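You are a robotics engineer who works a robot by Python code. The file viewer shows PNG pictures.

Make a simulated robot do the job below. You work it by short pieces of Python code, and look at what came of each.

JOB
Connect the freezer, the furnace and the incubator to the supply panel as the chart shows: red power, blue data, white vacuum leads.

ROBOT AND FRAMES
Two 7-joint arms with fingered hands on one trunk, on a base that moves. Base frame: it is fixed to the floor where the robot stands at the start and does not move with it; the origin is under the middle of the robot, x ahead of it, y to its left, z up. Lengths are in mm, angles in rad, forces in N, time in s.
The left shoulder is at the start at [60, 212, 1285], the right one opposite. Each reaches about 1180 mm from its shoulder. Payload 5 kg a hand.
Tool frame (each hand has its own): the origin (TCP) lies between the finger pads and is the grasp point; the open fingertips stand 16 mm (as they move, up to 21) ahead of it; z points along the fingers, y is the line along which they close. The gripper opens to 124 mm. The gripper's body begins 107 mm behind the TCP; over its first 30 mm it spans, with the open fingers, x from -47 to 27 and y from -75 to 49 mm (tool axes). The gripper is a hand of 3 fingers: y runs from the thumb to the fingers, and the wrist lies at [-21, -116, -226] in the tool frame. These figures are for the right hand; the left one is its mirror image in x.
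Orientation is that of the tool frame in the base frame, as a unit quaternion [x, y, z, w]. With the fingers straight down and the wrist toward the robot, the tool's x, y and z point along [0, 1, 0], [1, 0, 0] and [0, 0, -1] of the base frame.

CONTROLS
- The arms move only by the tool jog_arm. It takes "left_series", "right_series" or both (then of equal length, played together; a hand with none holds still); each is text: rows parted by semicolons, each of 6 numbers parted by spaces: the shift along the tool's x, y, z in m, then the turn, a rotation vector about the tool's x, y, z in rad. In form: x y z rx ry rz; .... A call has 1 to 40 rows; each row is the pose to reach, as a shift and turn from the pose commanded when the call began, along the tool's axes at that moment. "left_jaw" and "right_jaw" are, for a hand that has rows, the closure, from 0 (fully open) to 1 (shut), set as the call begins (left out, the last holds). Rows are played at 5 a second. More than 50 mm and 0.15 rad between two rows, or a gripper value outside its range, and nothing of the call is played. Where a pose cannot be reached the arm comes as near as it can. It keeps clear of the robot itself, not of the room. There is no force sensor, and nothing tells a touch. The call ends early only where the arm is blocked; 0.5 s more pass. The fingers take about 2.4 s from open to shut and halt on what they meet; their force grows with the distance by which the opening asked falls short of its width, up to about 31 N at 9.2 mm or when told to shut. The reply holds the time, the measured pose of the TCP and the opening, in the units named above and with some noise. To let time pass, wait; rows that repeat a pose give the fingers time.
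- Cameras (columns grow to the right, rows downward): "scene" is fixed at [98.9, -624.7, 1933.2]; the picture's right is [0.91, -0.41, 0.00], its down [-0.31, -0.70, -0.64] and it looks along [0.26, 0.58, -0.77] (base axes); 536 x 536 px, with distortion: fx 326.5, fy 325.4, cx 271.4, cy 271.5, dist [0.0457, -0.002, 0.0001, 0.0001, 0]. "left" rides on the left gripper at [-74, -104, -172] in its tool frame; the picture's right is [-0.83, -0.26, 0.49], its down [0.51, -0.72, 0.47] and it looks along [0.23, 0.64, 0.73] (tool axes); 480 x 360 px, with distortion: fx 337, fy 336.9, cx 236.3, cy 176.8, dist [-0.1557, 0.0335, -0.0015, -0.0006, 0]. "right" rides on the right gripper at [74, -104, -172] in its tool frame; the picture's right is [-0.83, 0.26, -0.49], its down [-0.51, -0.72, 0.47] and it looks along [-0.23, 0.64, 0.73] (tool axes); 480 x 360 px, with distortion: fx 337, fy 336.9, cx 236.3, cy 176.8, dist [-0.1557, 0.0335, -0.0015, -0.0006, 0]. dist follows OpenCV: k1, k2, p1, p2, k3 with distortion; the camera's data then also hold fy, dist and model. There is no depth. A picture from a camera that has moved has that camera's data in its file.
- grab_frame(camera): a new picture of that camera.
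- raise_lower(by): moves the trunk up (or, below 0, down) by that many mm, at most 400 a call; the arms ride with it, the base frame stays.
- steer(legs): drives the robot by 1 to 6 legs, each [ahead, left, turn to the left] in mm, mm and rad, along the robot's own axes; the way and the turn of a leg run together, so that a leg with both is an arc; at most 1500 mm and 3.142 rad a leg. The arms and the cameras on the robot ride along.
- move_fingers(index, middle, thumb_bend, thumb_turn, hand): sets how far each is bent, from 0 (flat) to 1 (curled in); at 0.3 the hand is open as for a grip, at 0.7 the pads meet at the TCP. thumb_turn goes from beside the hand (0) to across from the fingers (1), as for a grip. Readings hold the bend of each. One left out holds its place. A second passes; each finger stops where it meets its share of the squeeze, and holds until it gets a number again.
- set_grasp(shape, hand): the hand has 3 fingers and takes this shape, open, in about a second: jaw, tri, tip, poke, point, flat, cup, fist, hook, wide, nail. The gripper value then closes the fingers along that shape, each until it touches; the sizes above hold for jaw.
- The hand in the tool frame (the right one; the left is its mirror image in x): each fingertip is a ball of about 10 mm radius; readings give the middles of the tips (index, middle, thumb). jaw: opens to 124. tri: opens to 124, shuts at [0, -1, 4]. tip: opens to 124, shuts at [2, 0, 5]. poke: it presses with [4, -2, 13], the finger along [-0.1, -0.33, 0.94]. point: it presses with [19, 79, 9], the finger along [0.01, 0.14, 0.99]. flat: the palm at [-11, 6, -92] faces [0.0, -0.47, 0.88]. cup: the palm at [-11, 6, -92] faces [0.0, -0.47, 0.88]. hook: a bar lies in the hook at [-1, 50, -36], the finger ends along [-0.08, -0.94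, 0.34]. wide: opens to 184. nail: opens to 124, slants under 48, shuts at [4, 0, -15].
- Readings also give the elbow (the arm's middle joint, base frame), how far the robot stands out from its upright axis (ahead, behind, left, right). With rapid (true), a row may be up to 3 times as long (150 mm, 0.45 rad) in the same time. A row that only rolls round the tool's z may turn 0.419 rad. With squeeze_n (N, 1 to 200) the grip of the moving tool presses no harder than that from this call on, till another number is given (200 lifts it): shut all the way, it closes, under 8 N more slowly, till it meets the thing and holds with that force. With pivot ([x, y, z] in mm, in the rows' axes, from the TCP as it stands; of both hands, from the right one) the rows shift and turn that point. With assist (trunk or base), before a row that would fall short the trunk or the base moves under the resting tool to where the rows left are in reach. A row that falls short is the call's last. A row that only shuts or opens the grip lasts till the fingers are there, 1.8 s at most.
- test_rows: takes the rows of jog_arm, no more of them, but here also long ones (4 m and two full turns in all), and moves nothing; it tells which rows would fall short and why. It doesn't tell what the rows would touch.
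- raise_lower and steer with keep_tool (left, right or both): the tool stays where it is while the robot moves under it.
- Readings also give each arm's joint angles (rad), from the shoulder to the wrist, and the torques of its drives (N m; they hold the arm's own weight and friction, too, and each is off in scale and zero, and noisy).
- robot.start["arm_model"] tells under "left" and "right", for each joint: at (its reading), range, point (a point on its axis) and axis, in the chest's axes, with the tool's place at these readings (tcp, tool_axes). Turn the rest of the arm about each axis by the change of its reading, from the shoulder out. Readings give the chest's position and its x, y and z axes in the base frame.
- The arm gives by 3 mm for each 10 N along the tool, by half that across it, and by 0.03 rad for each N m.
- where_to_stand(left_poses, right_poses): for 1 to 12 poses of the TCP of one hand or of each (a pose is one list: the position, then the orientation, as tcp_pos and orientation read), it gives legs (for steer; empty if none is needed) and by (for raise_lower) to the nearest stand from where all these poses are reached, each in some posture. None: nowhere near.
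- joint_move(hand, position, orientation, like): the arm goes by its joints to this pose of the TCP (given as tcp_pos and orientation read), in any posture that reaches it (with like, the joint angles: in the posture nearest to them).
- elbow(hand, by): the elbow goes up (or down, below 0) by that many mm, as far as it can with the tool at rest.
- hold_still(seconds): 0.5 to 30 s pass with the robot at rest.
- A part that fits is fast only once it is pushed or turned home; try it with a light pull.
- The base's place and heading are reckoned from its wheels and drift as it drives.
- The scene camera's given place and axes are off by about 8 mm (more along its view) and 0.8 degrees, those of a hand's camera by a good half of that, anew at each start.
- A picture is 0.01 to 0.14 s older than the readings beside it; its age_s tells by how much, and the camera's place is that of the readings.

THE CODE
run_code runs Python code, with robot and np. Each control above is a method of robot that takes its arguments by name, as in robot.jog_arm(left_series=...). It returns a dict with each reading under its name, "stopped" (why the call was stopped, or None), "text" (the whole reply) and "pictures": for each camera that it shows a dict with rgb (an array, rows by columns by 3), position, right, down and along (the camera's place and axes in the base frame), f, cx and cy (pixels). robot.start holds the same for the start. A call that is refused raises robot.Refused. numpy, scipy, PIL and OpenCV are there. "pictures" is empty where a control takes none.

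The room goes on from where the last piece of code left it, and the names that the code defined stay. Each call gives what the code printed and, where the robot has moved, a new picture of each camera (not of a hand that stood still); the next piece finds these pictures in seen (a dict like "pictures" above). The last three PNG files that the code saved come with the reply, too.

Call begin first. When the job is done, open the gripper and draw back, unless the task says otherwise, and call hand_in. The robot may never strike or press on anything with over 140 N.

Request:
begin()

```text
The code runs in /workdir/runs/start0.
time: 0.0
left_tcp_pos: [655.9, 111.5, 1279.0]
left_orientation: [0.708, 0.707, 0.0, -0.001]
left_opening: 123.4
left_shape: jaw
left_bend: [0.3, 0.3, 0.3, 0.97]
left_fingertips: [[-9.4, 71.2, 4.5], [16.9, 71.8, 5.1], [-0.4, -72.2, 2.6]]
left_joint angles: [2.213, 0.812, -1.347, 2.066, 1.293, -1.634, 1.215]
left_joint torques: [32.74, -2.71, 16.52, -6.32, -1.06, 0.61, 0.52]
left_elbow: [401.8, 533.4, 1377.3]
right_tcp_pos: [564.2, -403.9, 1209.7]
right_orientation: [0.707, 0.708, 0.0, 0.0]
right_opening: 123.4
right_shape: jaw
right_bend: [0.3, 0.3, 0.3, 0.97]
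right_fingertips: [[8.8, 71.1, 4.1], [-16.0, 72.1, 5.3], [0.0, -71.8, 2.3]]
right_joint angles: [0.232, 1.672, 0.489, 2.238, -1.723, 1.271, -2.389]
right_joint torques: [17.75, 31.52, 14.01, -3.83, -0.69, -0.72, 0.16]
right_elbow: [100.7, -686.1, 1344.5]
trunk travel left (down, up): [-475.0, 88.0]
robot x, y, heading: [0.4, -1.7, 0.002]
stands out: [752.0, 260.0, 618.0, 771.0]
chest position: [40.3, 0.9, 1293.1]
chest axes: [[0.9209, 0.0, -0.3898], [0.0, 1.0, 0.0], [0.3898, 0.0, 0.9209]]
at 0 s; pictures: scene, right, left
```

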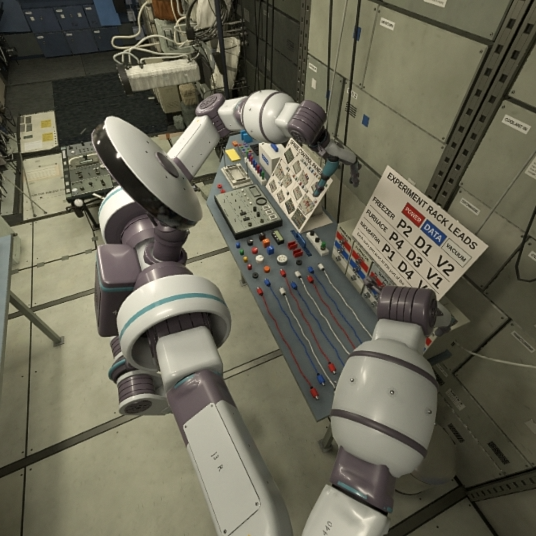

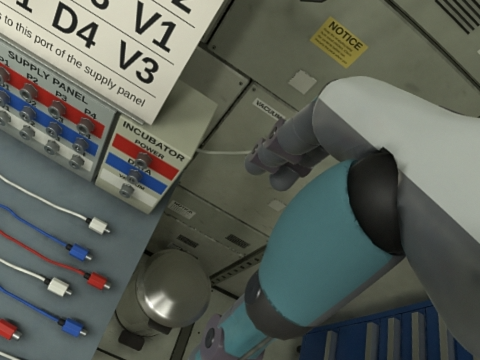

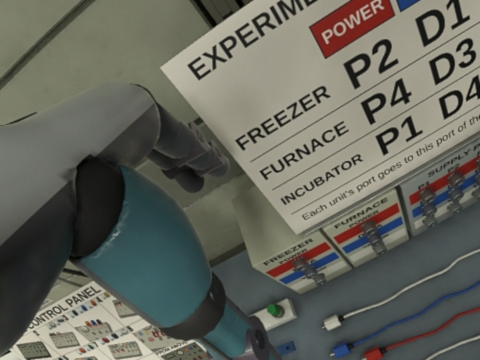

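```python
import numpy as np, cv2, pprint
from PIL import Image
s=robot.start
print(s.keys())
pprint.pprint(s['arm_model'])
for k,v in s['pictures'].items():
    print(k,{a:(b if a!='rgb' else b.shape) for a,b in v.items()})
def save(p,name,sc=2,crop=None):
    im=p['rgb'] if isinstance(p,dict) else p
    if crop: im=im[crop[1]:crop[3],crop[0]:crop[2]]
    im=cv2.resize(im,None,fx=sc,fy=sc,interpolation=cv2.INTER_CUBIC)
    Image.fromarray(im).save(name)
save(s['pictures']['scene'],'a.png',4,(200,130,500,430))
save(s['pictures']['right'],'b.png',2.5)
save(s['pictures']['left'],'c.png',2.5)
```

```text
dict_keys(['stopped', 'text', 'time', 'left_tcp_pos', 'left_orientation', 'left_opening', 'left_shape', 'left_bend', 'left_fingertips', 'left_joint angles', 'left_joint torques', 'left_elbow', 'right_tcp_pos', 'right_orientation', 'right_opening', 'right_shape', 'right_bend', 'right_fingertips', 'right_joint angles', 'right_joint torques', 'right_elbow', 'trunk travel left (down, up)', 'robot x, y, heading', 'stands out', 'chest position', 'chest axes', 'pictures', 'arm_model'])
{'left': {'at': [2.2136, 0.8121, -1.34739, 2.0663, 1.29399, -1.63415, 1.2144],
          'axis': [[0.0, -1.0, 0.0],
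                   [-0.5995, 0.0, 0.8004],
                   [-0.5507, -0.7257, -0.4124],
                   [0.7132, -0.1524, -0.6842],
                   [-0.1197, 0.9353, -0.3331],
                   [-0.4694, -0.3489, -0.8111],
                   [-0.8655, -0.0001, 0.5009]],
          'point': [[20.0, 127.9, 0.0],
                    [20.0, 211.7, 0.0],
                    [99.0, 315.9, 59.2],
                    [299.0, 534.8, 218.9],
                    [340.7, 414.1, 289.3],
                    [376.7, 133.3, 389.3],
                    [424.3, 133.3, 361.7]],
          'range': [[-1.15192, 2.96706],
                    [-0.40143, 2.56563],
                    [-2.56563, 2.56563],
                    [0.03491, 2.51327],
                    [-2.86234, 2.86234],
                    [-2.00713, 2.00713],
                    [-3.00197, 3.00197]],
          'slides': [False, False, False, False, False, False, False],
          'tcp': [571.2, 111.9, 226.7],
          'tool_axes': [[-0.0001, 1.0, 0.0],
                        [0.9209, 0.0001, 0.3898],
                        [0.3898, 0.0, -0.9209]]},
 'right': {'at': [0.23126,
                  1.67168,
                  0.48956,
                  2.23716,
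                  -1.72264,
                  1.2713,
                  -2.3897],
           'axis': [[0.0, -1.0, 0.0],
                    [-0.9734, 0.0, -0.2293],
                    [-0.0231, -0.9949, 0.0981],
                    [-0.659, 0.0889, 0.7469],
                    [0.6053, 0.6522, 0.4564],
                    [-0.3417, 0.7307, -0.591],
                    [0.8656, -0.0003, -0.5008]],
           'point': [[20.0, -128.0, 0.0],
                     [20.0, -211.7, 0.0],
                     [16.7, -354.5, 14.1],
                     [35.9, -686.0, 70.5],
                     [137.5, -620.9, 152.4],
                     [319.2, -425.0, 289.5],
                     [366.9, -425.1, 261.9]],
           'range': [[-1.15192, 2.96706],
                     [-0.40143, 2.56563],
                     [-2.56563, 2.56563],
                     [0.03491, 2.51327],
                     [-2.86234, 2.86234],
                     [-2.00713, 2.00713],
                     [-3.00197, 3.00197]],
           'slides': [False, False, False, False, False, False, False],
           'tcp': [513.8, -403.8, 126.9],
           'tool_axes': [[0.0005, 1.0, 0.0002],
                         [0.9209, -0.0005, 0.3899],
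                         [0.3899, 0.0, -0.9209]]}}
scene {'position': array([  98.9, -624.7, 1933.2]), 'right': array([ 0.9129, -0.4081,  0.    ]), 'down': array([-0.3149, -0.7046, -0.6359]), 'along': array([ 0.2595,  0.5806, -0.7718]), 'f': 326.5, 'cx': 271.4, 'cy': 271.5, 'fy': 325.4, 'dist': array([ 0.0457, -0.002 ,  0.0001,  0.0001,  0.    ]), 'model': 'radial', 'age_s': 0.049, 'rgb': (536, 536, 3)}
right {'position': array([ 460.4, -329.6, 1381. ]), 'right': array([ 0.2613, -0.8306,  0.4919]), 'down': array([-0.7223, -0.5063, -0.4712]), 'along': array([ 0.6403, -0.2322, -0.7321]), 'f': 337.0, 'cx': 236.3, 'cy': 176.8, 'fy': 336.9, 'dist': array([-0.1557,  0.0335, -0.0015, -0.0006,  0.    ]), 'model': 'radial', 'age_s': 0.028, 'rgb': (360, 480, 3)}
left {'position': array([ 551.4,   37.5, 1451.5]), 'right': array([-0.2622, -0.8304, -0.4914]), 'down': array([-0.721 ,  0.5071, -0.4722]), 'along': array([ 0.6414,  0.2305, -0.7317]), 'f': 337.0, 'cx': 236.3, 'cy': 176.8, 'fy': 336.9, 'dist': array([-0.1557,  0.0335, -0.0015, -0.0006,  0.    ]), 'model': 'radial', 'age_s': 0.017, 'rgb': (360, 480, 3)}
at 0 s; pictures: a.png, b.png, c.png
```

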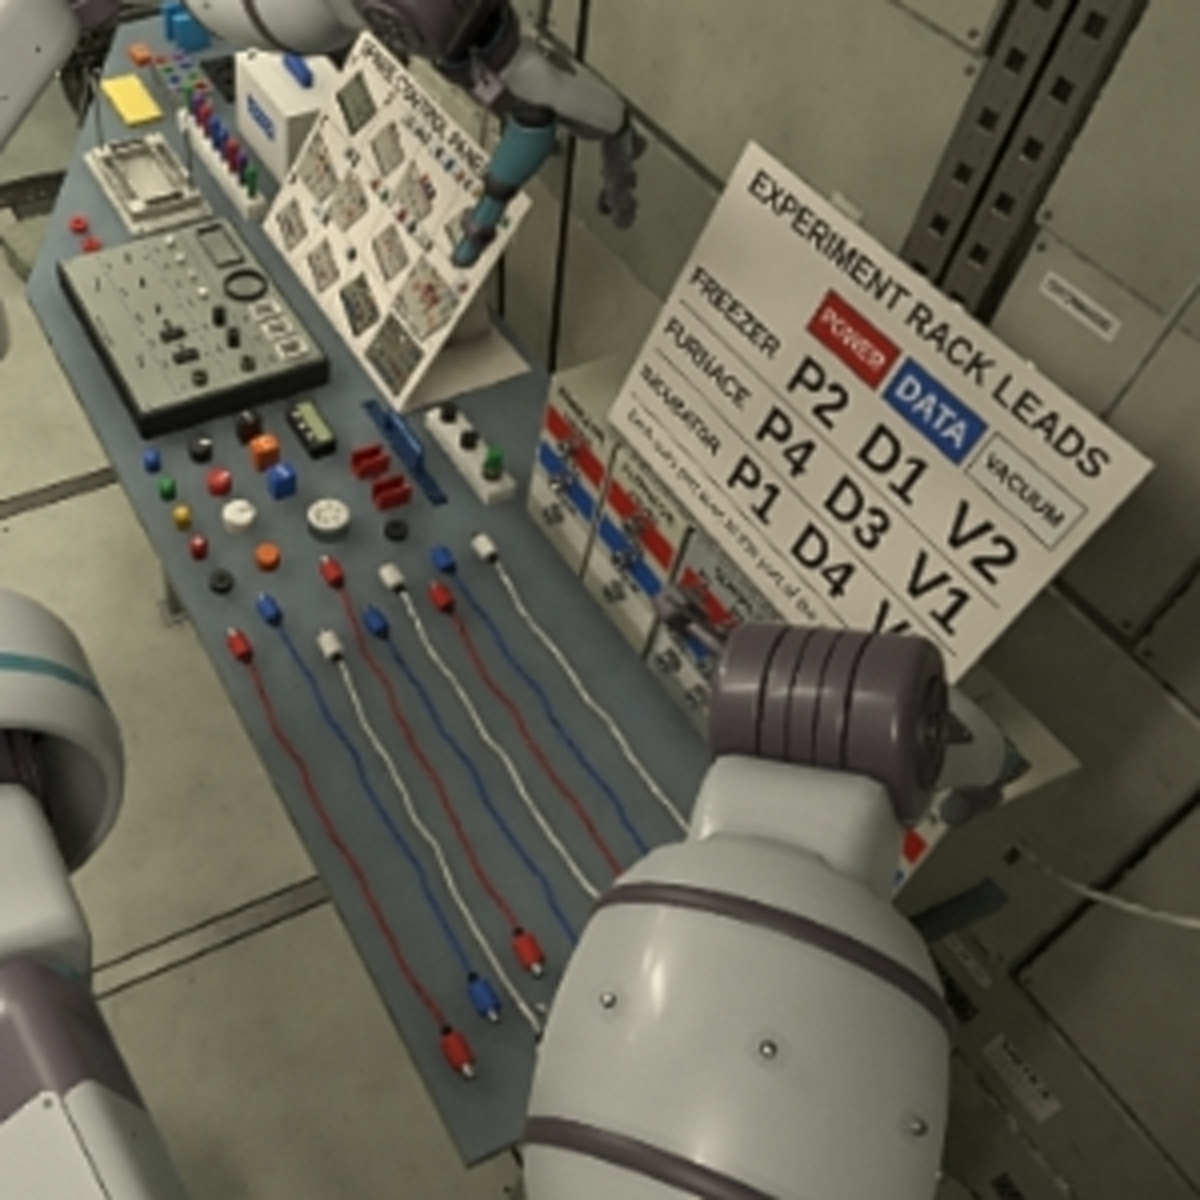

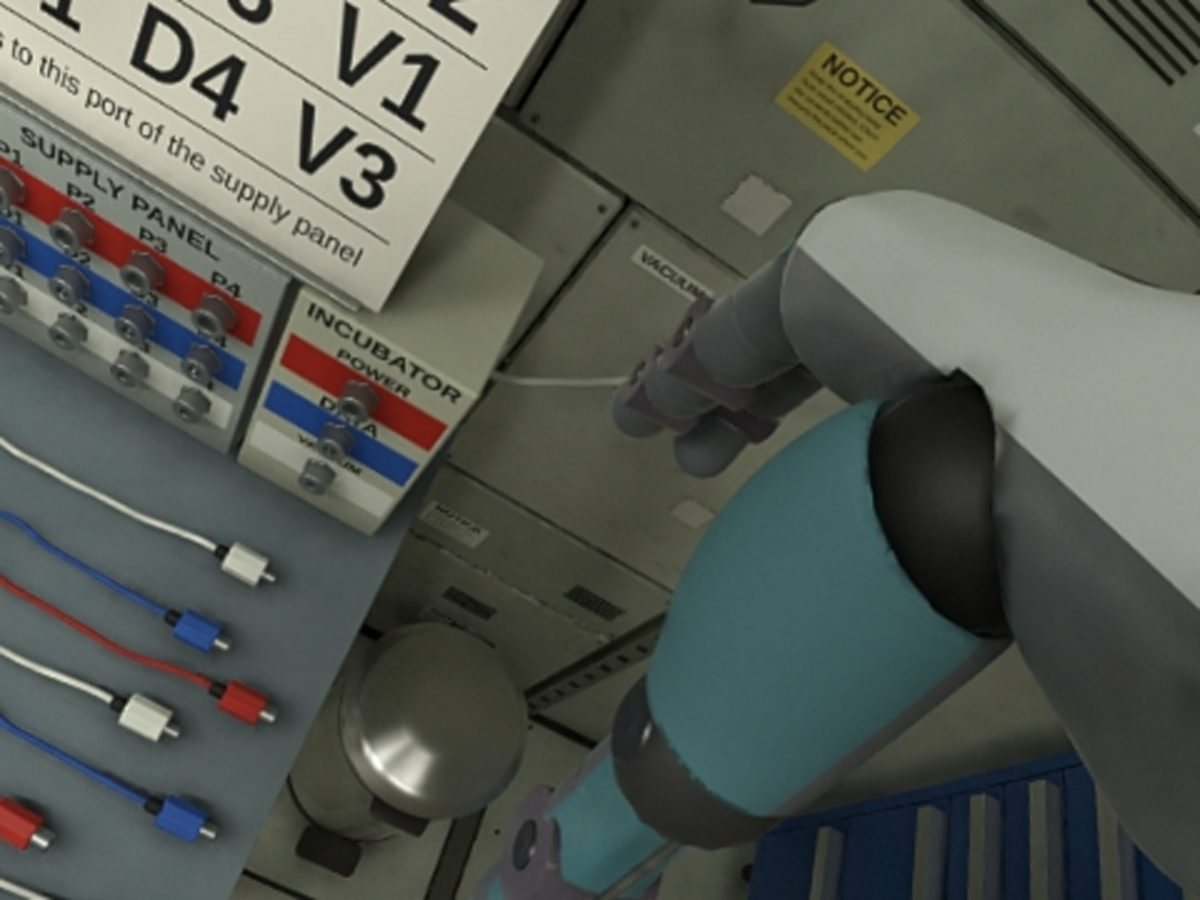

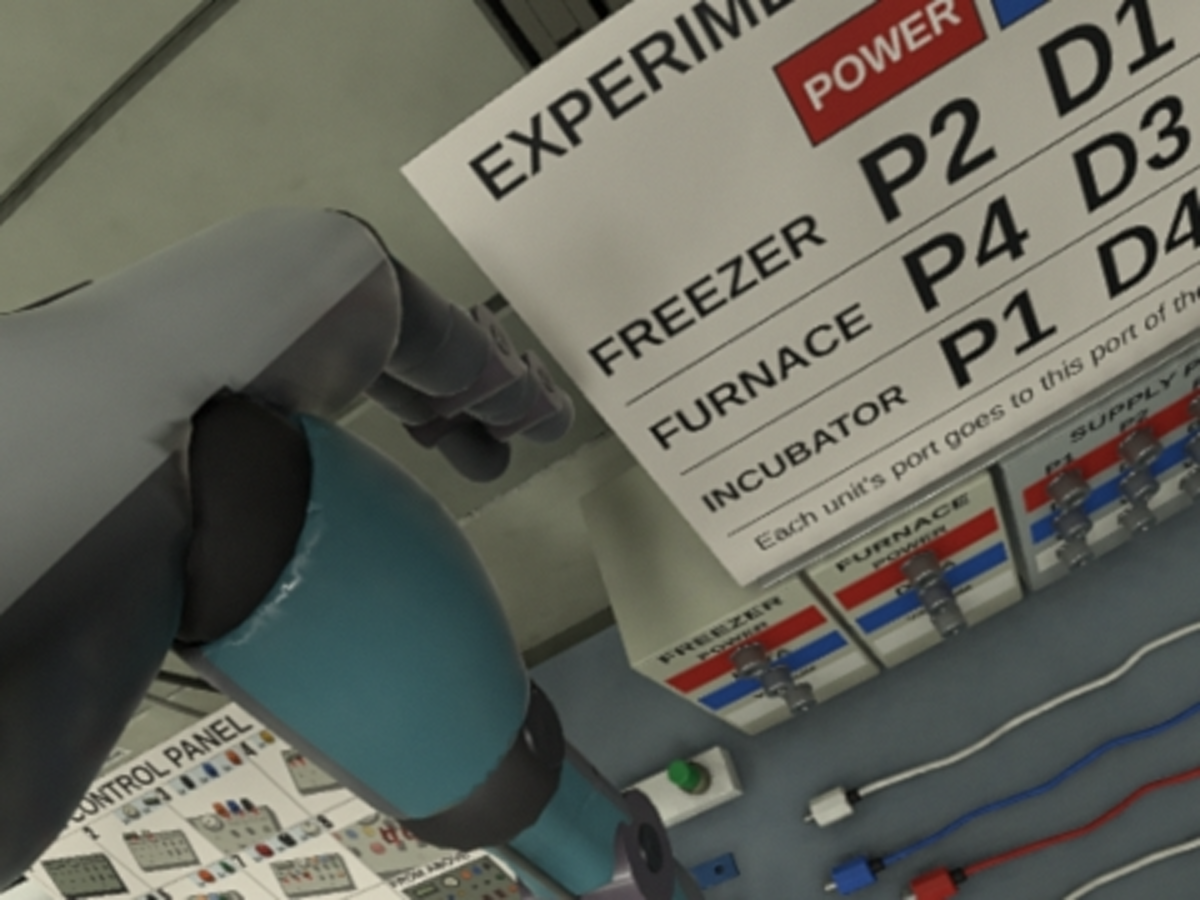

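```python
lib = r'''
import numpy as np, cv2, pickle
from PIL import Image, ImageDraw
from scipy.spatial.transform import Rotation as Rot
np.set_printoptions(precision=3,suppress=True,linewidth=160)
def Kof(p): return np.array([[p['f'],0,p['cx']],[0,p.get('fy',p['f']),p['cy']],[0,0,1.]])
def Rof(p):
    M=np.array([p['right'],p['down'],p['along']],float).T
    u,s,vt=np.linalg.svd(M); return u@vt
def ray(p,uv):
    n=cv2.undistortPointsIter(np.array([[uv]],float),Kof(p),np.array(p['dist'],float),None,None,(3,50,1e-9))[0,0]
    d=Rof(p)@np.array([n[0],n[1],1.]); return np.array(p['position'],float),d/np.linalg.norm(d)
def proj(p,X):
    X=np.atleast_2d(np.array(X,float)); c=(X-np.array(p['position']))@Rof(p)
    uv=cv2.projectPoints(c,np.zeros(3),np.zeros(3),Kof(p),np.array(p['dist'],float))[0][:,0]
    return uv[0] if len(uv)==1 else uv
def onplane(p,uv,val,ax=2):
    o,d=ray(p,uv); return o+d*(val-o[ax])/d[ax]
def tri(obs):
    A=np.zeros((3,3));b=np.zeros(3);rs=[]
    for p,uv in obs:
        o,d=ray(p,uv);M=np.eye(3)-np.outer(d,d);A+=M;b+=M@o;rs.append((o,M))
    X=np.linalg.solve(A,b); return X,[round(float(np.linalg.norm(M@(X-o))),1) for o,M in rs]
def save(p,name,sc=2,crop=None,grid=0,marks=None):
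    im=p['rgb'] if isinstance(p,dict) else p
    x0=y0=0
    if crop:
        x0,y0=max(0,int(crop[0])),max(0,int(crop[1])); im=im[y0:int(crop[3]),x0:int(crop[2])]
    h,w=im.shape[:2]
    im=cv2.resize(np.ascontiguousarray(im),None,fx=sc,fy=sc,interpolation=cv2.INTER_CUBIC)
    if grid:
        for x in range((x0//grid+1)*grid,x0+w,grid):
            X=int((x-x0+.5)*sc); cv2.line(im,(X,0),(X,8),(255,255,0),1); cv2.putText(im,str(x),(X-12,20),0,.4,(255,255,0),1)
        for y in range((y0//grid+1)*grid,y0+h,grid):
            Y=int((y-y0+.5)*sc); cv2.line(im,(0,Y),(8,Y),(255,255,0),1); cv2.putText(im,str(y),(10,Y+4),0,.4,(255,255,0),1)
    if marks is not None:
        for u,v in np.atleast_2d(marks):
            if abs(u)<3000 and abs(v)<3000: cv2.drawMarker(im,(int(round((u-x0+.5)*sc-.5)),int(round((v-y0+.5)*sc-.5))),(0,255,0),cv2.MARKER_CROSS,8,1)
    if name: Image.fromarray(im).save(name)
    return im
'''
open('lib.py','w').write(lib); exec(lib)
P0=s['pictures']
sc=lambda u,v:(200+u/4,130+v/4)
h=lambda u,v:(u/2.5,v/2.5)
print('white plug L',tri([(P0['scene'],sc(484,547)),(P0['left'],h(830,806))]))
print('blue plug L',tri([(P0['scene'],sc(443,560)),(P0['left'],h(853,875))]))
print('red',tri([(P0['scene'],sc(441,597)),(P0['left'],h(932,886))]))
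print('P1',tri([(P0['right'],h(2,190)),(P0['left'],h(1072,495))]))
print('P2',tri([(P0['right'],h(66,235)),(P0['left'],h(1142,452))]))
print('chart corner TL',tri([(P0['scene'],sc(752,142)),(P0['left'],h(402,168))]))
print('chart corner BL',tri([(P0['scene'],sc(608,416)),(P0['left'],h(742,586))]))
print('freezer TL',tri([(P0['scene'],sc(556,374)),(P0['left'],h(632,665))]))
print('freezer BL',tri([(P0['scene'],sc(528,508)),(P0['left'],h(750,733))]))
print('red plug R',tri([(P0['scene'],sc(527,950)),(P0['right'],h(15,820))]))
```

```text
white plug L (array([695.48 , 163.517, 798.759]), [2.8, 2.8])
blue plug L (array([644.818, 168.021, 795.986]), [3.3, 3.3])
red (array([615.978, 119.52 , 799.256]), [3.0, 3.0])
P1 (array([758.17 , -74.759, 955.223]), [3.2, 3.2])
P2 (array([ 757.136, -121.834,  955.186]), [1.0, 1.0])
chart corner TL (array([ 868.686,  122.366, 1295.503]), [0.3, 0.3])
chart corner BL (array([ 785.656,  119.387, 1006.592]), [2.8, 2.8])
freezer TL (array([778.531, 204.349, 996.45 ]), [2.8, 2.8])
freezer BL (array([777.449, 202.279, 788.314]), [3.2, 3.2])
red plug R (array([ 495.072, -267.484,  795.204]), [2.8, 2.8])
at 0 s; pictures: none, as the robot has not moved
```

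```python
import time
lib2 = r'''
ST={'r':None}; CMD={}; LOG=[]
def upd(r):
    ST['r']=r
    if r.get('stopped'): print('STOPPED:',r['stopped'])
    return r
def meas(h,r=None):
    r=r or ST['r']; return np.array(r[h+'_tcp_pos'],float),Rot.from_quat(r[h+'_orientation']).as_matrix()
def resync(h=None):
    for k in ([h] if h else ['left','right']): CMD[k]=meas(k)
def rv(R): return Rot.from_matrix(R).as_rotvec()
def RV(v): return Rot.from_rotvec(v).as_matrix()
def Rz(a): return RV([0,0,np.radians(a)])
def Ry(a): return RV([0,np.radians(a),0])
def Rx(a): return RV([np.radians(a),0,0])
def quat(R): return [float(x) for x in Rot.from_matrix(R).as_quat()]
def path(p0,R0,wps,step=30,astep=0.1,ease=True):
    out=[]
    for p1,R1 in wps:
        p1=np.array(p1,float); w=rv(R0.T@R1); k=1.4 if ease else 1
        n=max(1,int(np.ceil(k*max(np.linalg.norm(p1-p0)/step,np.linalg.norm(w)/astep))))
        for i in range(1,n+1):
            t=i/n
            if ease: t=0.25*t+0.75*(3*t*t-2*t**3)
            out.append((p0+(p1-p0)*t,R0@RV(w*t)))
        p0,R0=p1,R1
    return out
def rows(h,ps):
    p0,R0=CMD[h]
    return '; '.join(' '.join('%.5f'%x for x in np.r_[R0.T@(p-p0)/1000,rv(R0.T@R)]) for p,R in ps)
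def play(d,jaw=None,**kw):
    n=max(len(v) for v in d.values())
    d={h:v+[v[-1]]*(n-len(v)) for h,v in d.items()}
    for i in range(0,n,40):
        a={h+'_series':rows(h,v[i:i+40]) for h,v in d.items()}
        if jaw is not None and i==0:
            for h in d: a[h+'_jaw']=float(jaw[h] if isinstance(jaw,dict) else jaw)
        r=upd(robot.jog_arm(**a,**kw))
        bad=False
        for h,v in d.items():
            CMD[h]=v[i:i+40][-1]
            p,R=meas(h); e=p-CMD[h][0]; ea=np.linalg.norm(rv(R.T@CMD[h][1]))
            if r['stopped'] or np.linalg.norm(e)>15 or ea>0.12:
                print('OFF',h,e,ea); print(r['text'][:600]); resync(h); bad=True
        if bad: return False
    return True
def go(h,p=None,R=None,step=35,astep=0.12,jaw=None,via=(),hold=0,**kw):
    p0,R0=CMD[h]
    p=p0 if p is None else np.array(p,float); R=R0 if R is None else R
    ps=path(p0,R0,list(via)+[(p,R)],step,astep); ps+=[ps[-1]]*hold
    return play({h:ps},jaw,**kw)
def rel(h,d,**kw): return go(h,CMD[h][0]+np.array(d,float),**kw)
def test(h,wps):
    r=robot.test_rows(**{h+'_series':rows(h,[(np.array(p,float),R) for p,R in wps])}); return r['text']
def grab(c):
    r=robot.grab_frame(camera=c); p=dict(r['pictures'][c])
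    if 'right_tcp_pos' in r: ST['r']=r
    p['rd']={k:v for k,v in ST['r'].items() if k not in('pictures','text')}; p['cam']=c
    LOG.append(p); return p
def show(h=None):
    r=ST['r']
    for k in ([h] if h else ['left','right']):
        p,R=meas(k); print(k,'pos',p,'err',p-CMD[k][0],'aerr',rv(R@CMD[k][1].T),'open',r[k+'_opening'],'q',r[k+'_joint angles'],'elbow',r[k+'_elbow'])
    print('t',r['time'],'chest',r['chest position'],'base',r['robot x, y, heading'])
R0=np.array([[0,1,0],[1,0,0],[0,0,-1.]])
'''
open('lib2.py','w').write(lib2); exec(lib2)
upd(s); resync()
for hd in ['left','right']:
    p,R=meas(hd); c=P0[hd]; print(hd,R.T@(c['position']-p)); print(R.T@Rof(c))
print(test('right',[((560,-230,1000),Ry(-25)@R0)]))
r=robot.grab_frame(camera='scene'); print(r.keys()); print(r['text'])
```

```text
left [ -73.904 -104.639 -172.457]
[[-0.832  0.505  0.23 ]
 [-0.26  -0.721  0.642]
 [ 0.491  0.474  0.731]]
right [  74.447 -103.695 -171.3  ]
[[-0.831 -0.505 -0.233]
 [ 0.26  -0.723  0.64 ]
 [-0.492  0.471  0.732]]
right hand would fall short: row 1 (row 1: joint 4 at its end (1 is at the shoulder); short by 118.0 mm and 0.192 rad; the last pose is in reach with the trunk moved by 50.0 mm; with assist the robot looks for a place from which the rows are in reach)
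right fingertips at the last pose, as now bent (base frame): [[626.0, -221.0, 1026.0], [628.0, -246.0, 1025.0], [496.0, -230.0, 967.0]]
dict_keys(['stopped', 'text', 'taken', 'pictures'])
taken
at 0 s; pictures: scene
```

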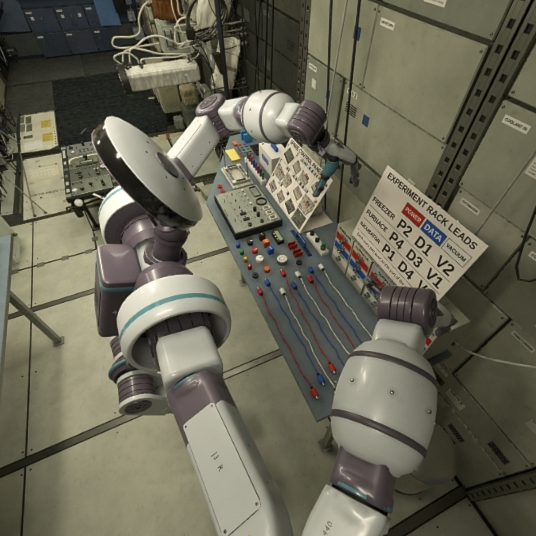

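```python
lib3 = r'''
AM=robot.start['arm_model']
def chest(r=None):
    r=r or ST['r']; return np.array(r['chest position'],float),np.array(r['chest axes'],float).T
def _rod(a,t):
    K=np.array([[0,-a[2],a[1]],[a[2],0,-a[0]],[-a[1],a[0],0]]); return np.eye(3)+np.sin(t)*K+(1-np.cos(t))*K@K
AMn={h:dict(at=np.array(m['at']),ax=np.array(m['axis'])/np.linalg.norm(m['axis'],axis=1)[:,None],pt=np.array(m['point']),tcp=np.array(m['tcp']),R=Rot.from_matrix(np.array(m['tool_axes']).T).as_matrix(),rg=np.array(m['range'])) for h,m in AM.items()}
def fk(h,q,ch=None,full=False):
    m=AMn[h]; t,R=ch if ch is not None else chest(); t=t.copy(); ax=[];pts=[]
    for i in range(7):
        ax.append(R@m['ax'][i]); pts.append(R@m['pt'][i]+t)
        Ri=_rod(m['ax'][i],q[i]-m['at'][i]); t=t+R@(m['pt'][i]-Ri@m['pt'][i]); R=R@Ri
    p=R@m['tcp']+t; Rt=R@m['R']
    if full:
        ax=np.array(ax);pts=np.array(pts); J=np.vstack([np.cross(ax,p-pts).T,ax.T]); return p,Rt,J,pts
    return p,Rt
def ik(h,p,R,q0,ch=None,it=80,center=0.05):
    m=AMn[h]; q=np.array(q0,float); lo,hi=m['rg'].T; mid=(lo+hi)/2; half=(hi-lo)/2
    for k in range(it):
        pp,RR,J,pts=fk(h,q,ch,True); e=np.r_[(np.array(p)-pp)/300,rv(R@RR.T)]; J=J.copy(); J[:3]/=300
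        Jp=J.T@np.linalg.inv(J@J.T+1e-3*np.eye(6)); dq=Jp@e
        if k<it-10: dq+=(np.eye(7)-np.linalg.pinv(J)@J)@(-center*4*((q-mid)/half)**3)
        n=np.abs(dq).max()
        if n>0.3: dq*=0.3/n
        q=np.clip(q+dq,lo,hi)
    pp,RR,J,pts=fk(h,q,ch,True)
    return q,np.linalg.norm(pp-p),np.linalg.norm(rv(R@RR.T)),np.min(np.minimum(q-lo,hi-q)),pts
'''
open('lib3.py','w').write(lib3); exec(lib3)
for hd in ['left','right']: print(fk(hd,s[hd+'_joint angles'])[0],meas(hd)[0])
for p,R in [((580,-280,1020),R0),((600,-280,1000),R0),((600,-200,1000),R0),((620,-250,1000),Ry(-15)@R0)]:
    print(p,test('right',[(p,R)]))
```

```text
[ 655.013  112.782 1279.205] [ 655.9  111.5 1279. ]
[ 562.816 -402.58  1209.788] [ 564.2 -403.9 1209.7]
(580, -280, 1020) every row is in reach
right fingertips at the last pose, as now bent (base frame): [[651.0, -271.0, 1015.0], [652.0, -296.0, 1014.0], [508.0, -280.0, 1017.0]]
(600, -280, 1000) every row is in reach
right fingertips at the last pose, as now bent (base frame): [[671.0, -271.0, 995.0], [672.0, -296.0, 994.0], [528.0, -280.0, 997.0]]
(600, -200, 1000) every row is in reach
right fingertips at the last pose, as now bent (base frame): [[671.0, -191.0, 995.0], [672.0, -216.0, 994.0], [528.0, -200.0, 997.0]]
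(620, -250, 1000) every row is in reach
right fingertips at the last pose, as now bent (base frame): [[690.0, -241.0, 1014.0], [691.0, -266.0, 1013.0], [551.0, -250.0, 979.0]]
at 0 s; pictures: scene
```

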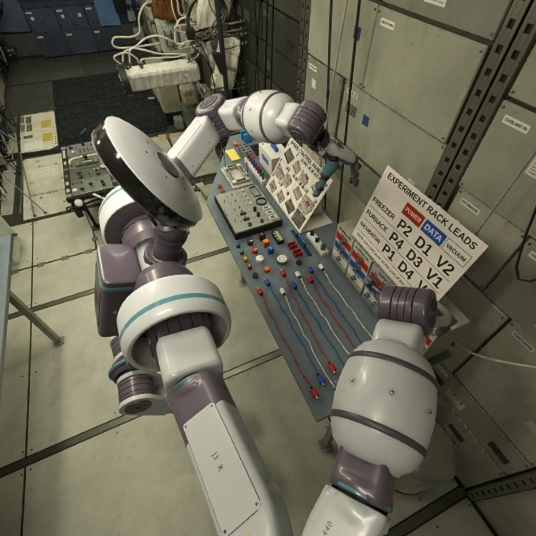

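```python
go('right',(620,-330,940),R0); show()
p=grab('right'); save(p,'a.png',2.5)
```

```text
left pos [ 656.2  111.4 1279.1] err [ 0.3 -0.1  0.1] aerr [0. 0. 0.] open 123.4 q [2.213, 0.812, -1.349, 2.066, 1.293, -1.634, 1.215] elbow [402.4, 535.1, 1379.6]
right pos [ 618.6 -328.1  938.9] err [-1.4  1.9 -1.1] aerr [0.001 0.001 0.001] open 123.8 q [-0.524, 2.016, 0.492, 2.204, -2.402, 0.782, -1.7] elbow [254.4, -635.9, 1390.1]
t 2.8 chest [42.6, 1.0, 1292.4] base [0.4, -1.7, 0.002]
at 3 s; pictures: scene, right, a.png
```

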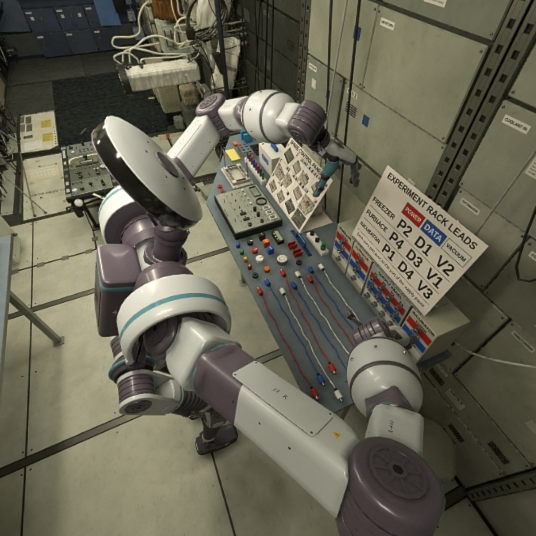

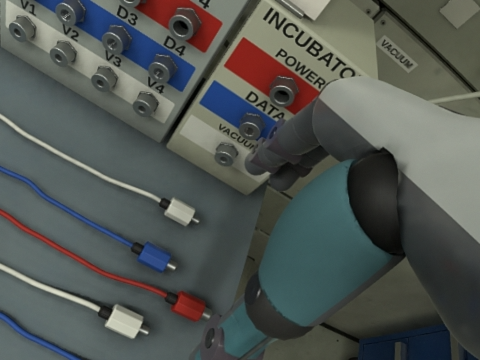

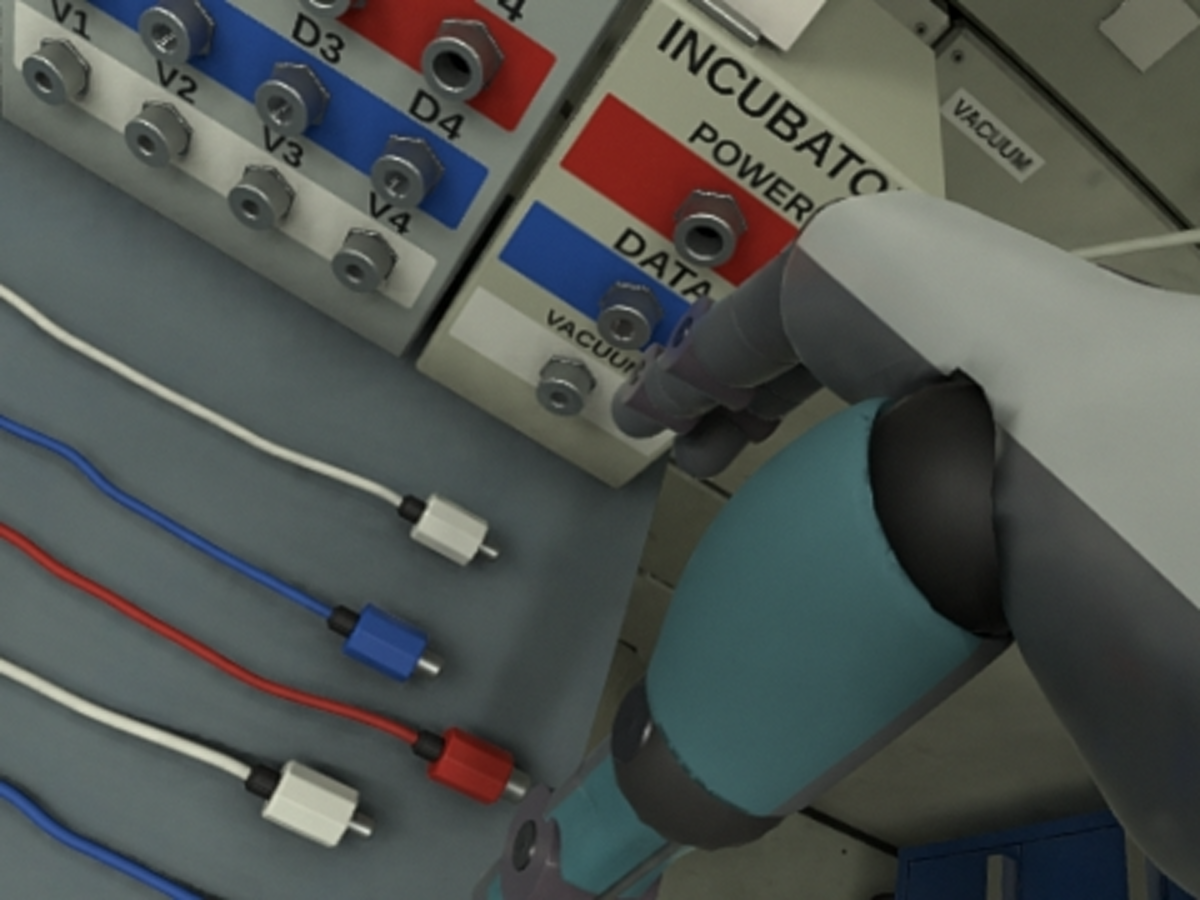

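```python
def grabn(c,n=4):
    ps=[robot.grab_frame(camera=c)['pictures'][c] for i in range(n)]
    p=dict(ps[0]); p['rgb']=np.clip(np.mean([q['rgb'].astype(float) for q in ps],0)+.5,0,255).astype(np.uint8)
    for k in['position','right','down','along']: p[k]=np.mean([q[k] for q in ps],0)
    p['sd']=np.std([q['position'] for q in ps],0); p['imsd']=np.std([q['rgb'].astype(float) for q in ps],0).mean()
    p['rd']={k:v for k,v in ST['r'].items() if k not in('pictures','text')}; p['cam']=c; p['cmd']=dict(CMD)
    LOG.append(p); return p
t0=time.time(); p=grabn('right',6); print(time.time()-t0,p['sd'],p['imsd'],p['position'])
save(p,'a.png',6,(90,0,310,180),grid=20); save(p,'b.png',7,(80,180,240,350),grid=20)
V1=p
```

```text
3.2359261512756348 [0. 0. 0.] 3.941268733313816 [ 516.8 -254.4 1111.8]
at 3 s; pictures: a.png, b.png
```

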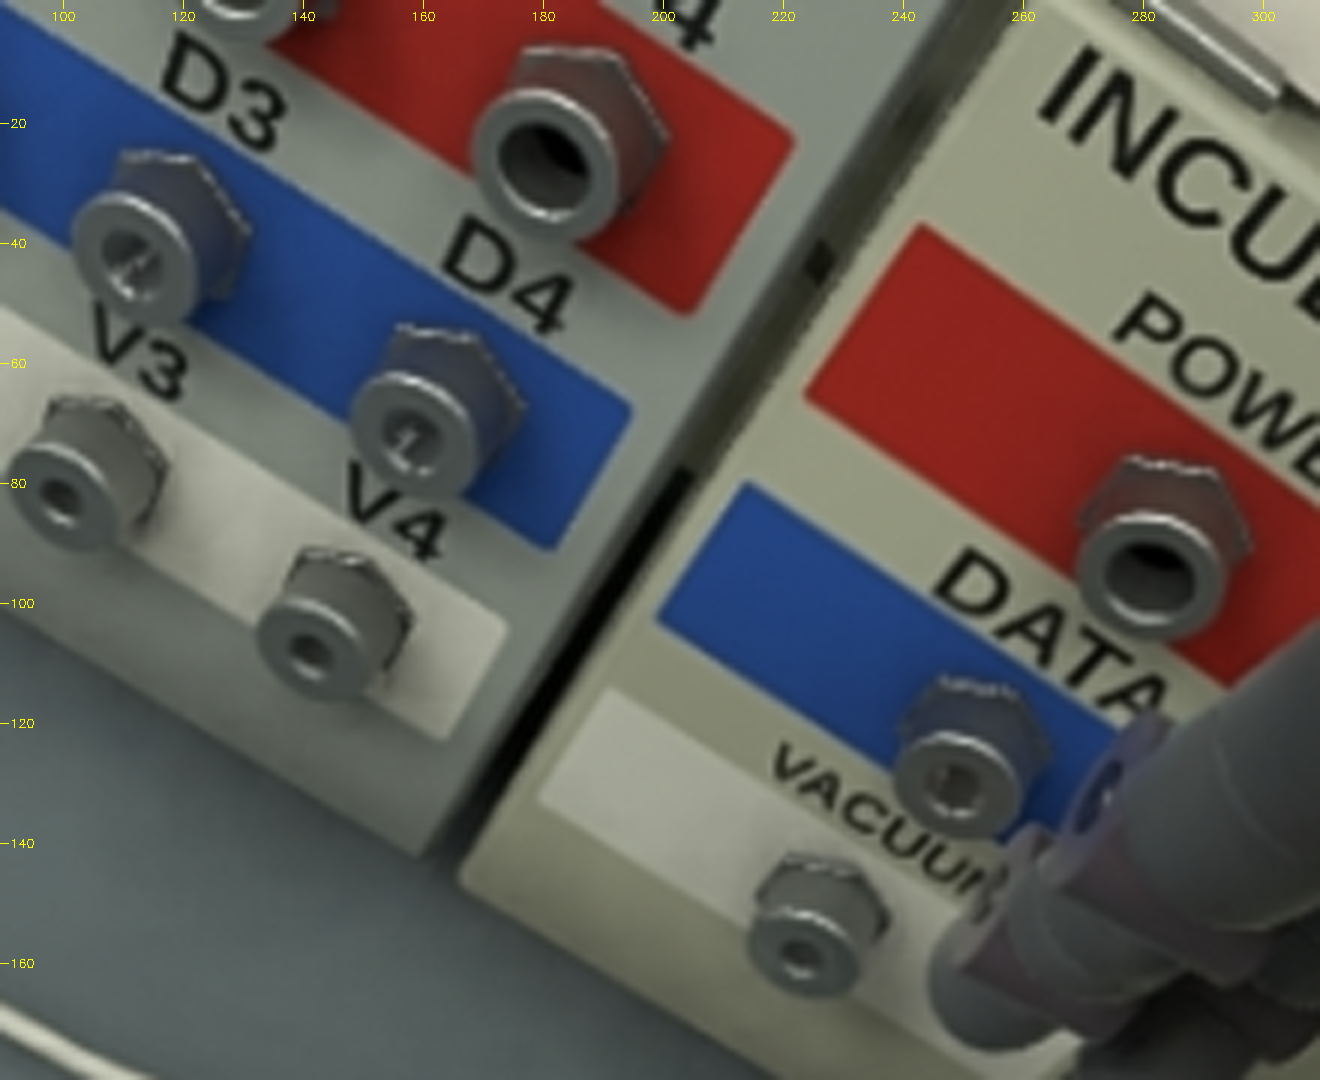

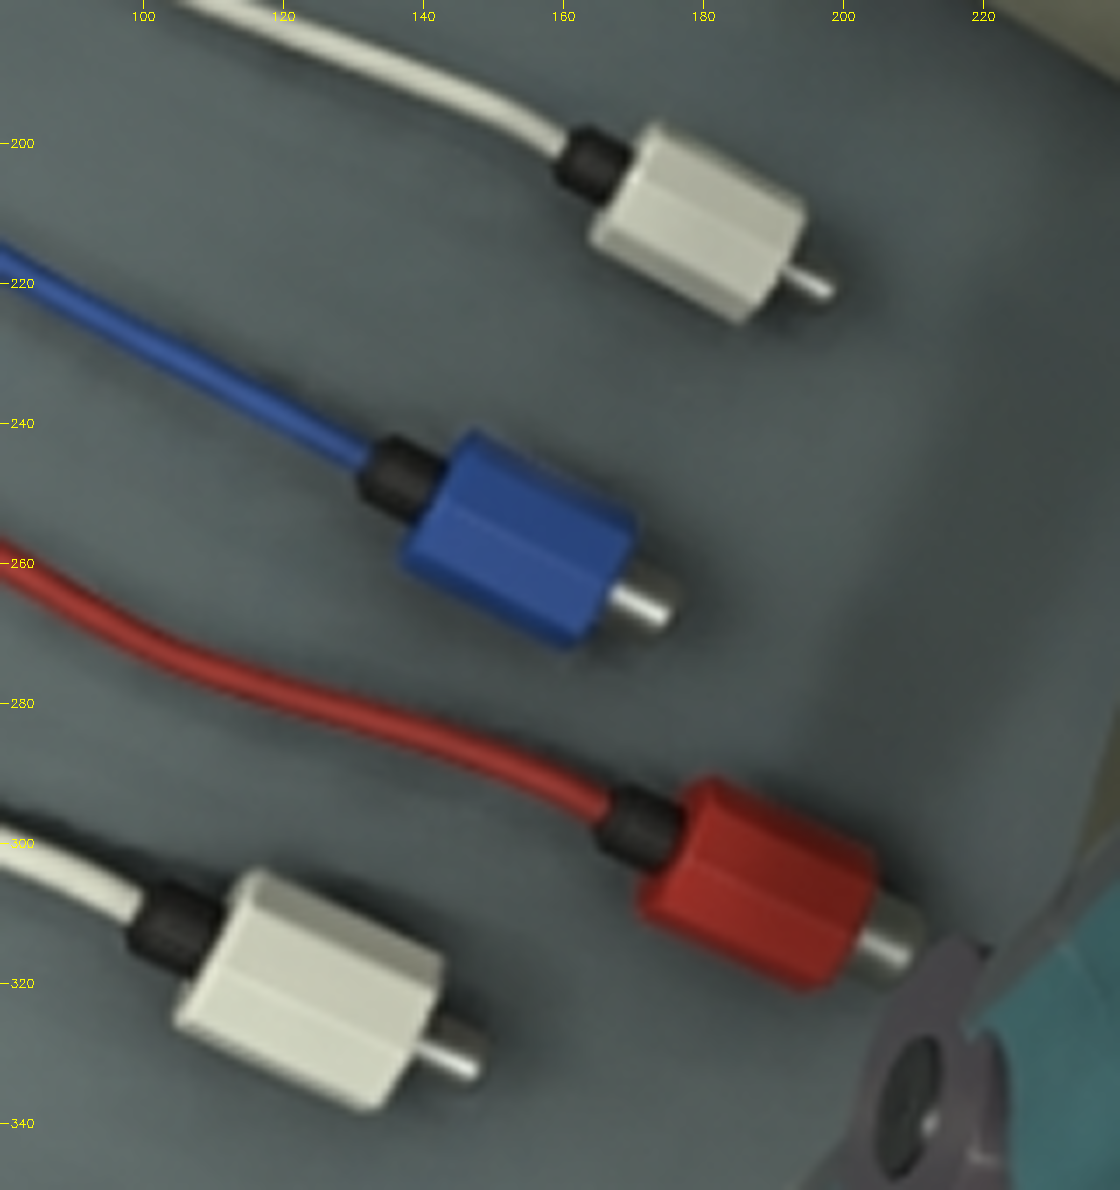

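```python
ims=[]
for sh in ['tri','nail','tip']:
    r=upd(robot.set_grasp(shape=sh,hand='right')); print(sh,r['right_fingertips'],r['right_bend'],r['right_opening'])
    for j in [0.6,0.72,0.82,1.0]:
        go('right',jaw=j,hold=2); r=ST['r']; print('  ',j,r['right_fingertips'],r['right_bend'],r['right_opening'])
        if j==0.82:
            p=grabn('right',2); ims.append(p['rgb'])
            pp,R=meas('right'); print('   cam',R.T@(p['position']-pp),p['position'],pp)
save(np.hstack(ims),'a.png',1.3)
```

```text
tri [[13.5, 71.8, 4.0], [-13.7, 72.2, 4.7], [0.0, -71.8, 2.3]] [0.3, 0.3, 0.3, 0.97] 122.8
   0.6 [[12.2, 35.3, 5.5], [-12.9, 34.7, 5.5], [-0.3, -35.4, 3.2]] [0.54, 0.54, 0.54, 1.0] 49.5
   0.72 [[12.0, 28.0, 5.1], [-12.6, 27.3, 4.2], [0.1, -28.1, 3.7]] [0.59, 0.59, 0.59, 1.0] 33.8
   0.82 [[11.8, 21.3, 4.6], [-12.0, 21.4, 4.6], [0.1, -21.8, 3.9]] [0.63, 0.63, 0.63, 1.0] 20.7
   cam [  73.846 -103.396 -173.9  ] [ 515.7 -256.1 1111.7] [ 619.2 -329.8  937.8]
   1.0 [[12.6, 4.5, 4.5], [-14.9, 1.7, 2.4], [-0.1, 2.2, -0.5]] [0.71, 0.72, 0.71, 1.0] 0.0
nail [[1.4, 67.9, 3.6], [-13.1, -6.2, -56.3], [-1.1, -63.5, 4.0]] [0.33, 0.92, 0.34, 0.99] 110.4
   0.6 [[3.0, 33.7, -12.7], [-12.8, -4.1, -57.0], [2.8, -35.2, -14.6]] [0.63, 0.93, 0.44, 1.0] 49.5
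   0.72 [[3.6, 27.3, -14.7], [-12.8, -4.1, -57.0], [3.3, -28.3, -15.8]] [0.7, 0.93, 0.5, 1.0] 34.7
   0.82 [[5.6, 20.4, -14.5], [-12.8, -4.1, -57.0], [3.5, -23.3, -16.3]] [0.72, 0.93, 0.5, 1.0] 23.4
   cam [  73.846 -103.396 -173.9  ] [ 515.7 -256.1 1111.7] [ 619.2 -329.8  937.8]
   1.0 [[6.8, 5.0, -15.4], [-12.8, -4.4, -63.8], [2.5, -9.0, -17.1]] [0.76, 0.97, 0.55, 1.0] 0.0
tip [[0.7, 65.1, 3.8], [-13.5, -4.7, -57.6], [0.3, -67.0, 2.9]] [0.34, 0.93, 0.34, 0.99] 109.3
   0.6 [[0.9, 33.6, 5.3], [-13.2, -5.0, -56.9], [0.0, -35.9, 3.4]] [0.54, 0.93, 0.55, 1.0] 47.8
   0.72 [[1.2, 26.1, 4.9], [-13.2, -5.0, -56.9], [-0.1, -29.4, 3.9]] [0.58, 0.93, 0.59, 1.0] 33.0
   0.82 [[2.2, 21.6, 4.6], [-13.6, -3.1, -55.6], [0.0, -22.5, 3.5]] [0.61, 0.93, 0.63, 1.0] 21.4
   cam [  73.846 -103.396 -173.9  ] [ 515.7 -256.1 1111.7] [ 619.2 -329.8  937.8]
   1.0 [[2.7, 4.4, 4.2], [-13.2, -5.1, -62.1], [-1.0, -8.3, 3.0]] [0.7, 0.96, 0.71, 1.0] 0.0
at 26 s; pictures: scene, right, a.png
```

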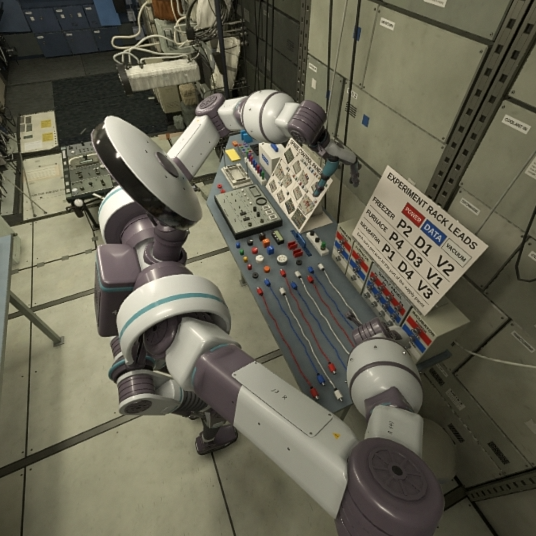

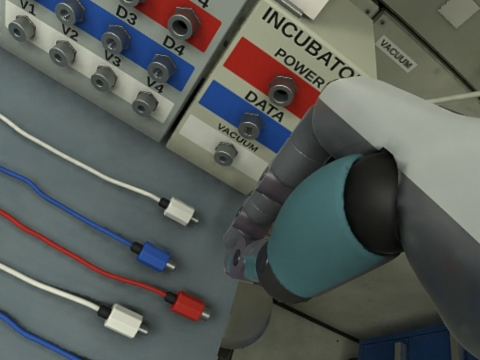

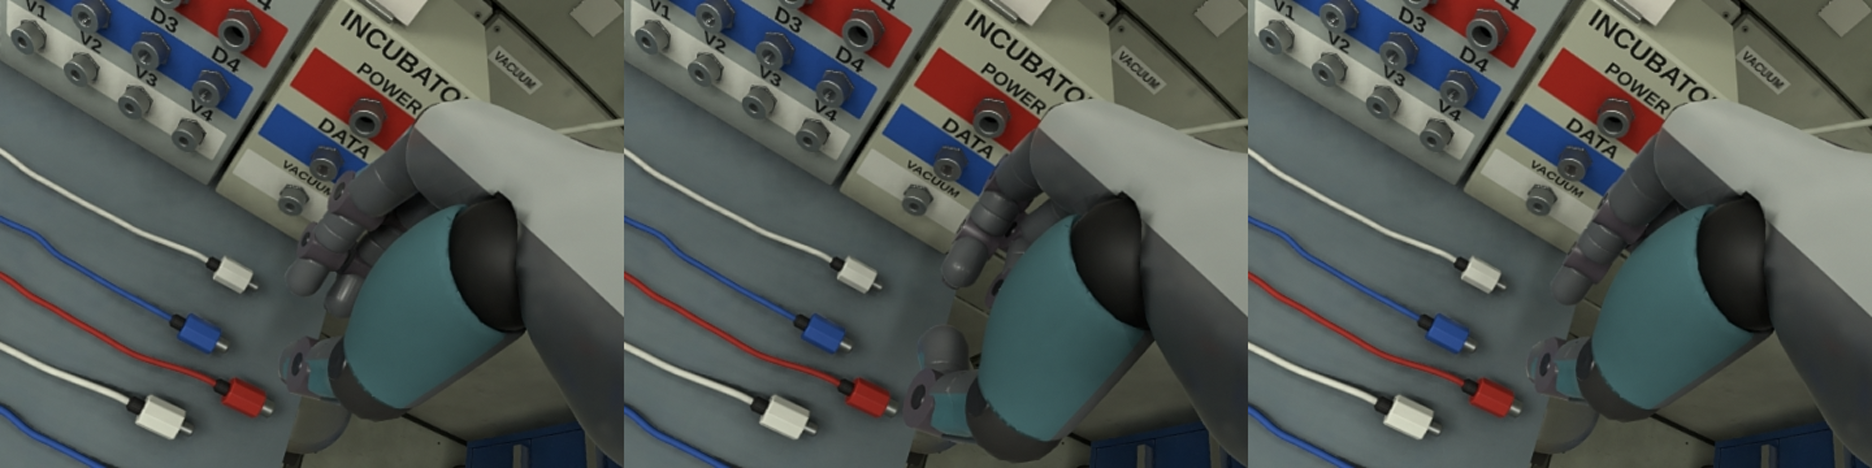

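```python
def Rins(h,t=40,roll=0,yaw=0,pitch=0):
    a=np.radians(t); z=np.array([np.sin(a),0,-np.cos(a)]); x=np.array([np.cos(a),0,np.sin(a)])
    if h=='left': x=-x
    R=np.array([x,np.cross(z,x),z]).T
    return Rz(yaw)@Ry(-pitch)@Rx(roll)@R
print(Rins('right'),Rins('left'))
rng=np.random.default_rng(0)
def sols(h,p,R,ch,n=14):
    out=[]; lo,hi=AMn[h]['rg'].T
    for i in range(n):
        q0=lo+(hi-lo)*rng.uniform(.15,.85,7)
        q,e,ea,mg,pts=ik(h,np.array(p,float),R,q0,ch,it=60)
        if e<1 and ea<.01 and not any(np.abs(q-o[0]).max()<.5 for o in out): out.append((q,mg,pts))
    return sorted(out,key=lambda o:-o[1])
ch0=chest()
for dx in [0,-150]:
    ch=(ch0[0]+[dx,0,0],ch0[1]); print('dx',dx)
    for nm,p,R in [('pick far',(695,163,803),Rins('right',yaw=90)),('pick near',(400,160,803),Rins('right',yaw=90)),('ins freezer V',(745,145,845),Rins('right')),('ins D4',(745,-217,900),Rins('right'))]:
        print(nm)
        for q,mg,pts in sols('right',p,R,ch)[:4]: print('    ',q,round(mg,2),pts[3].round())
```

```text
[[ 0.766  0.     0.643]
 [ 0.    -1.     0.   ]
 [ 0.643  0.    -0.766]] [[-0.766  0.     0.643]
 [ 0.     1.     0.   ]
 [-0.643  0.    -0.766]]
dx 0
pick far
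     [ 0.814  0.249 -0.763  1.747  0.365 -0.957  1.087] 0.65 [ 274. -304.  865.]
     [ 0.929  0.346 -0.932  1.747 -2.766  0.9   -1.87 ] 0.1 [ 312. -346.  899.]
pick near
     [ 0.221  0.267 -0.781  2.295 -0.056 -1.074  1.089] 0.22 [   3. -312.  819.]
ins freezer V
     [ 1.916 -0.149 -2.149  1.371 -2.09   1.724  0.321] 0.25 [ 528. -110. 1240.]
     [ 1.891 -0.133 -2.113  1.372  1.012 -1.752 -2.838] 0.16 [ 528. -117. 1229.]
     [ 0.784 -0.389 -0.606  1.372 -1.013 -1.751  2.234] 0.01 [251. -10. 893.]
ins D4
     [ 0.638 -0.103 -0.16   1.941 -0.804 -1.58   1.703] 0.3 [ 207. -156.  831.]
     [ 1.94   0.657 -2.045  1.94  -2.488  1.729  0.12 ] 0.28 [ 458. -477. 1257.]
     [ 0.63  -0.164 -0.115  1.94   2.298  1.532 -1.483] 0.24 [ 203. -129.  834.]
dx -150
pick far
     [ 1.015  0.104 -0.659  1.317  0.543 -0.852  0.825] 0.51 [ 210. -238.  911.]
     [ 2.059  0.055 -2.566  1.316  2.821  0.305  0.381] 0.0 [ 390. -218. 1298.]
pick near
     [ 0.57   0.3   -0.785  2.06   0.173 -1.052  1.168] 0.45 [  15. -328.  831.]
ins freezer V
     [ 1.794 -0.221 -2.051  0.848 -2.235  1.564 -0.055] 0.18 [ 361.  -75. 1188.]
     [ 1.166 -0.388 -0.564  0.849 -0.771 -1.612  2.415] 0.01 [235. -12. 992.]
ins D4
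     [ 1.925  0.517 -1.995  1.515 -2.444  1.519 -0.09 ] 0.42 [ 341. -419. 1251.]
     [ 0.922 -0.082 -0.139  1.516 -0.747 -1.484  1.817] 0.32 [ 179. -167.  890.]
     [ 0.914 -0.21   0.007  1.515  2.271  1.384 -1.421] 0.19 [ 172. -111.  895.]
at 26 s; pictures: none, as the robot has not moved
```

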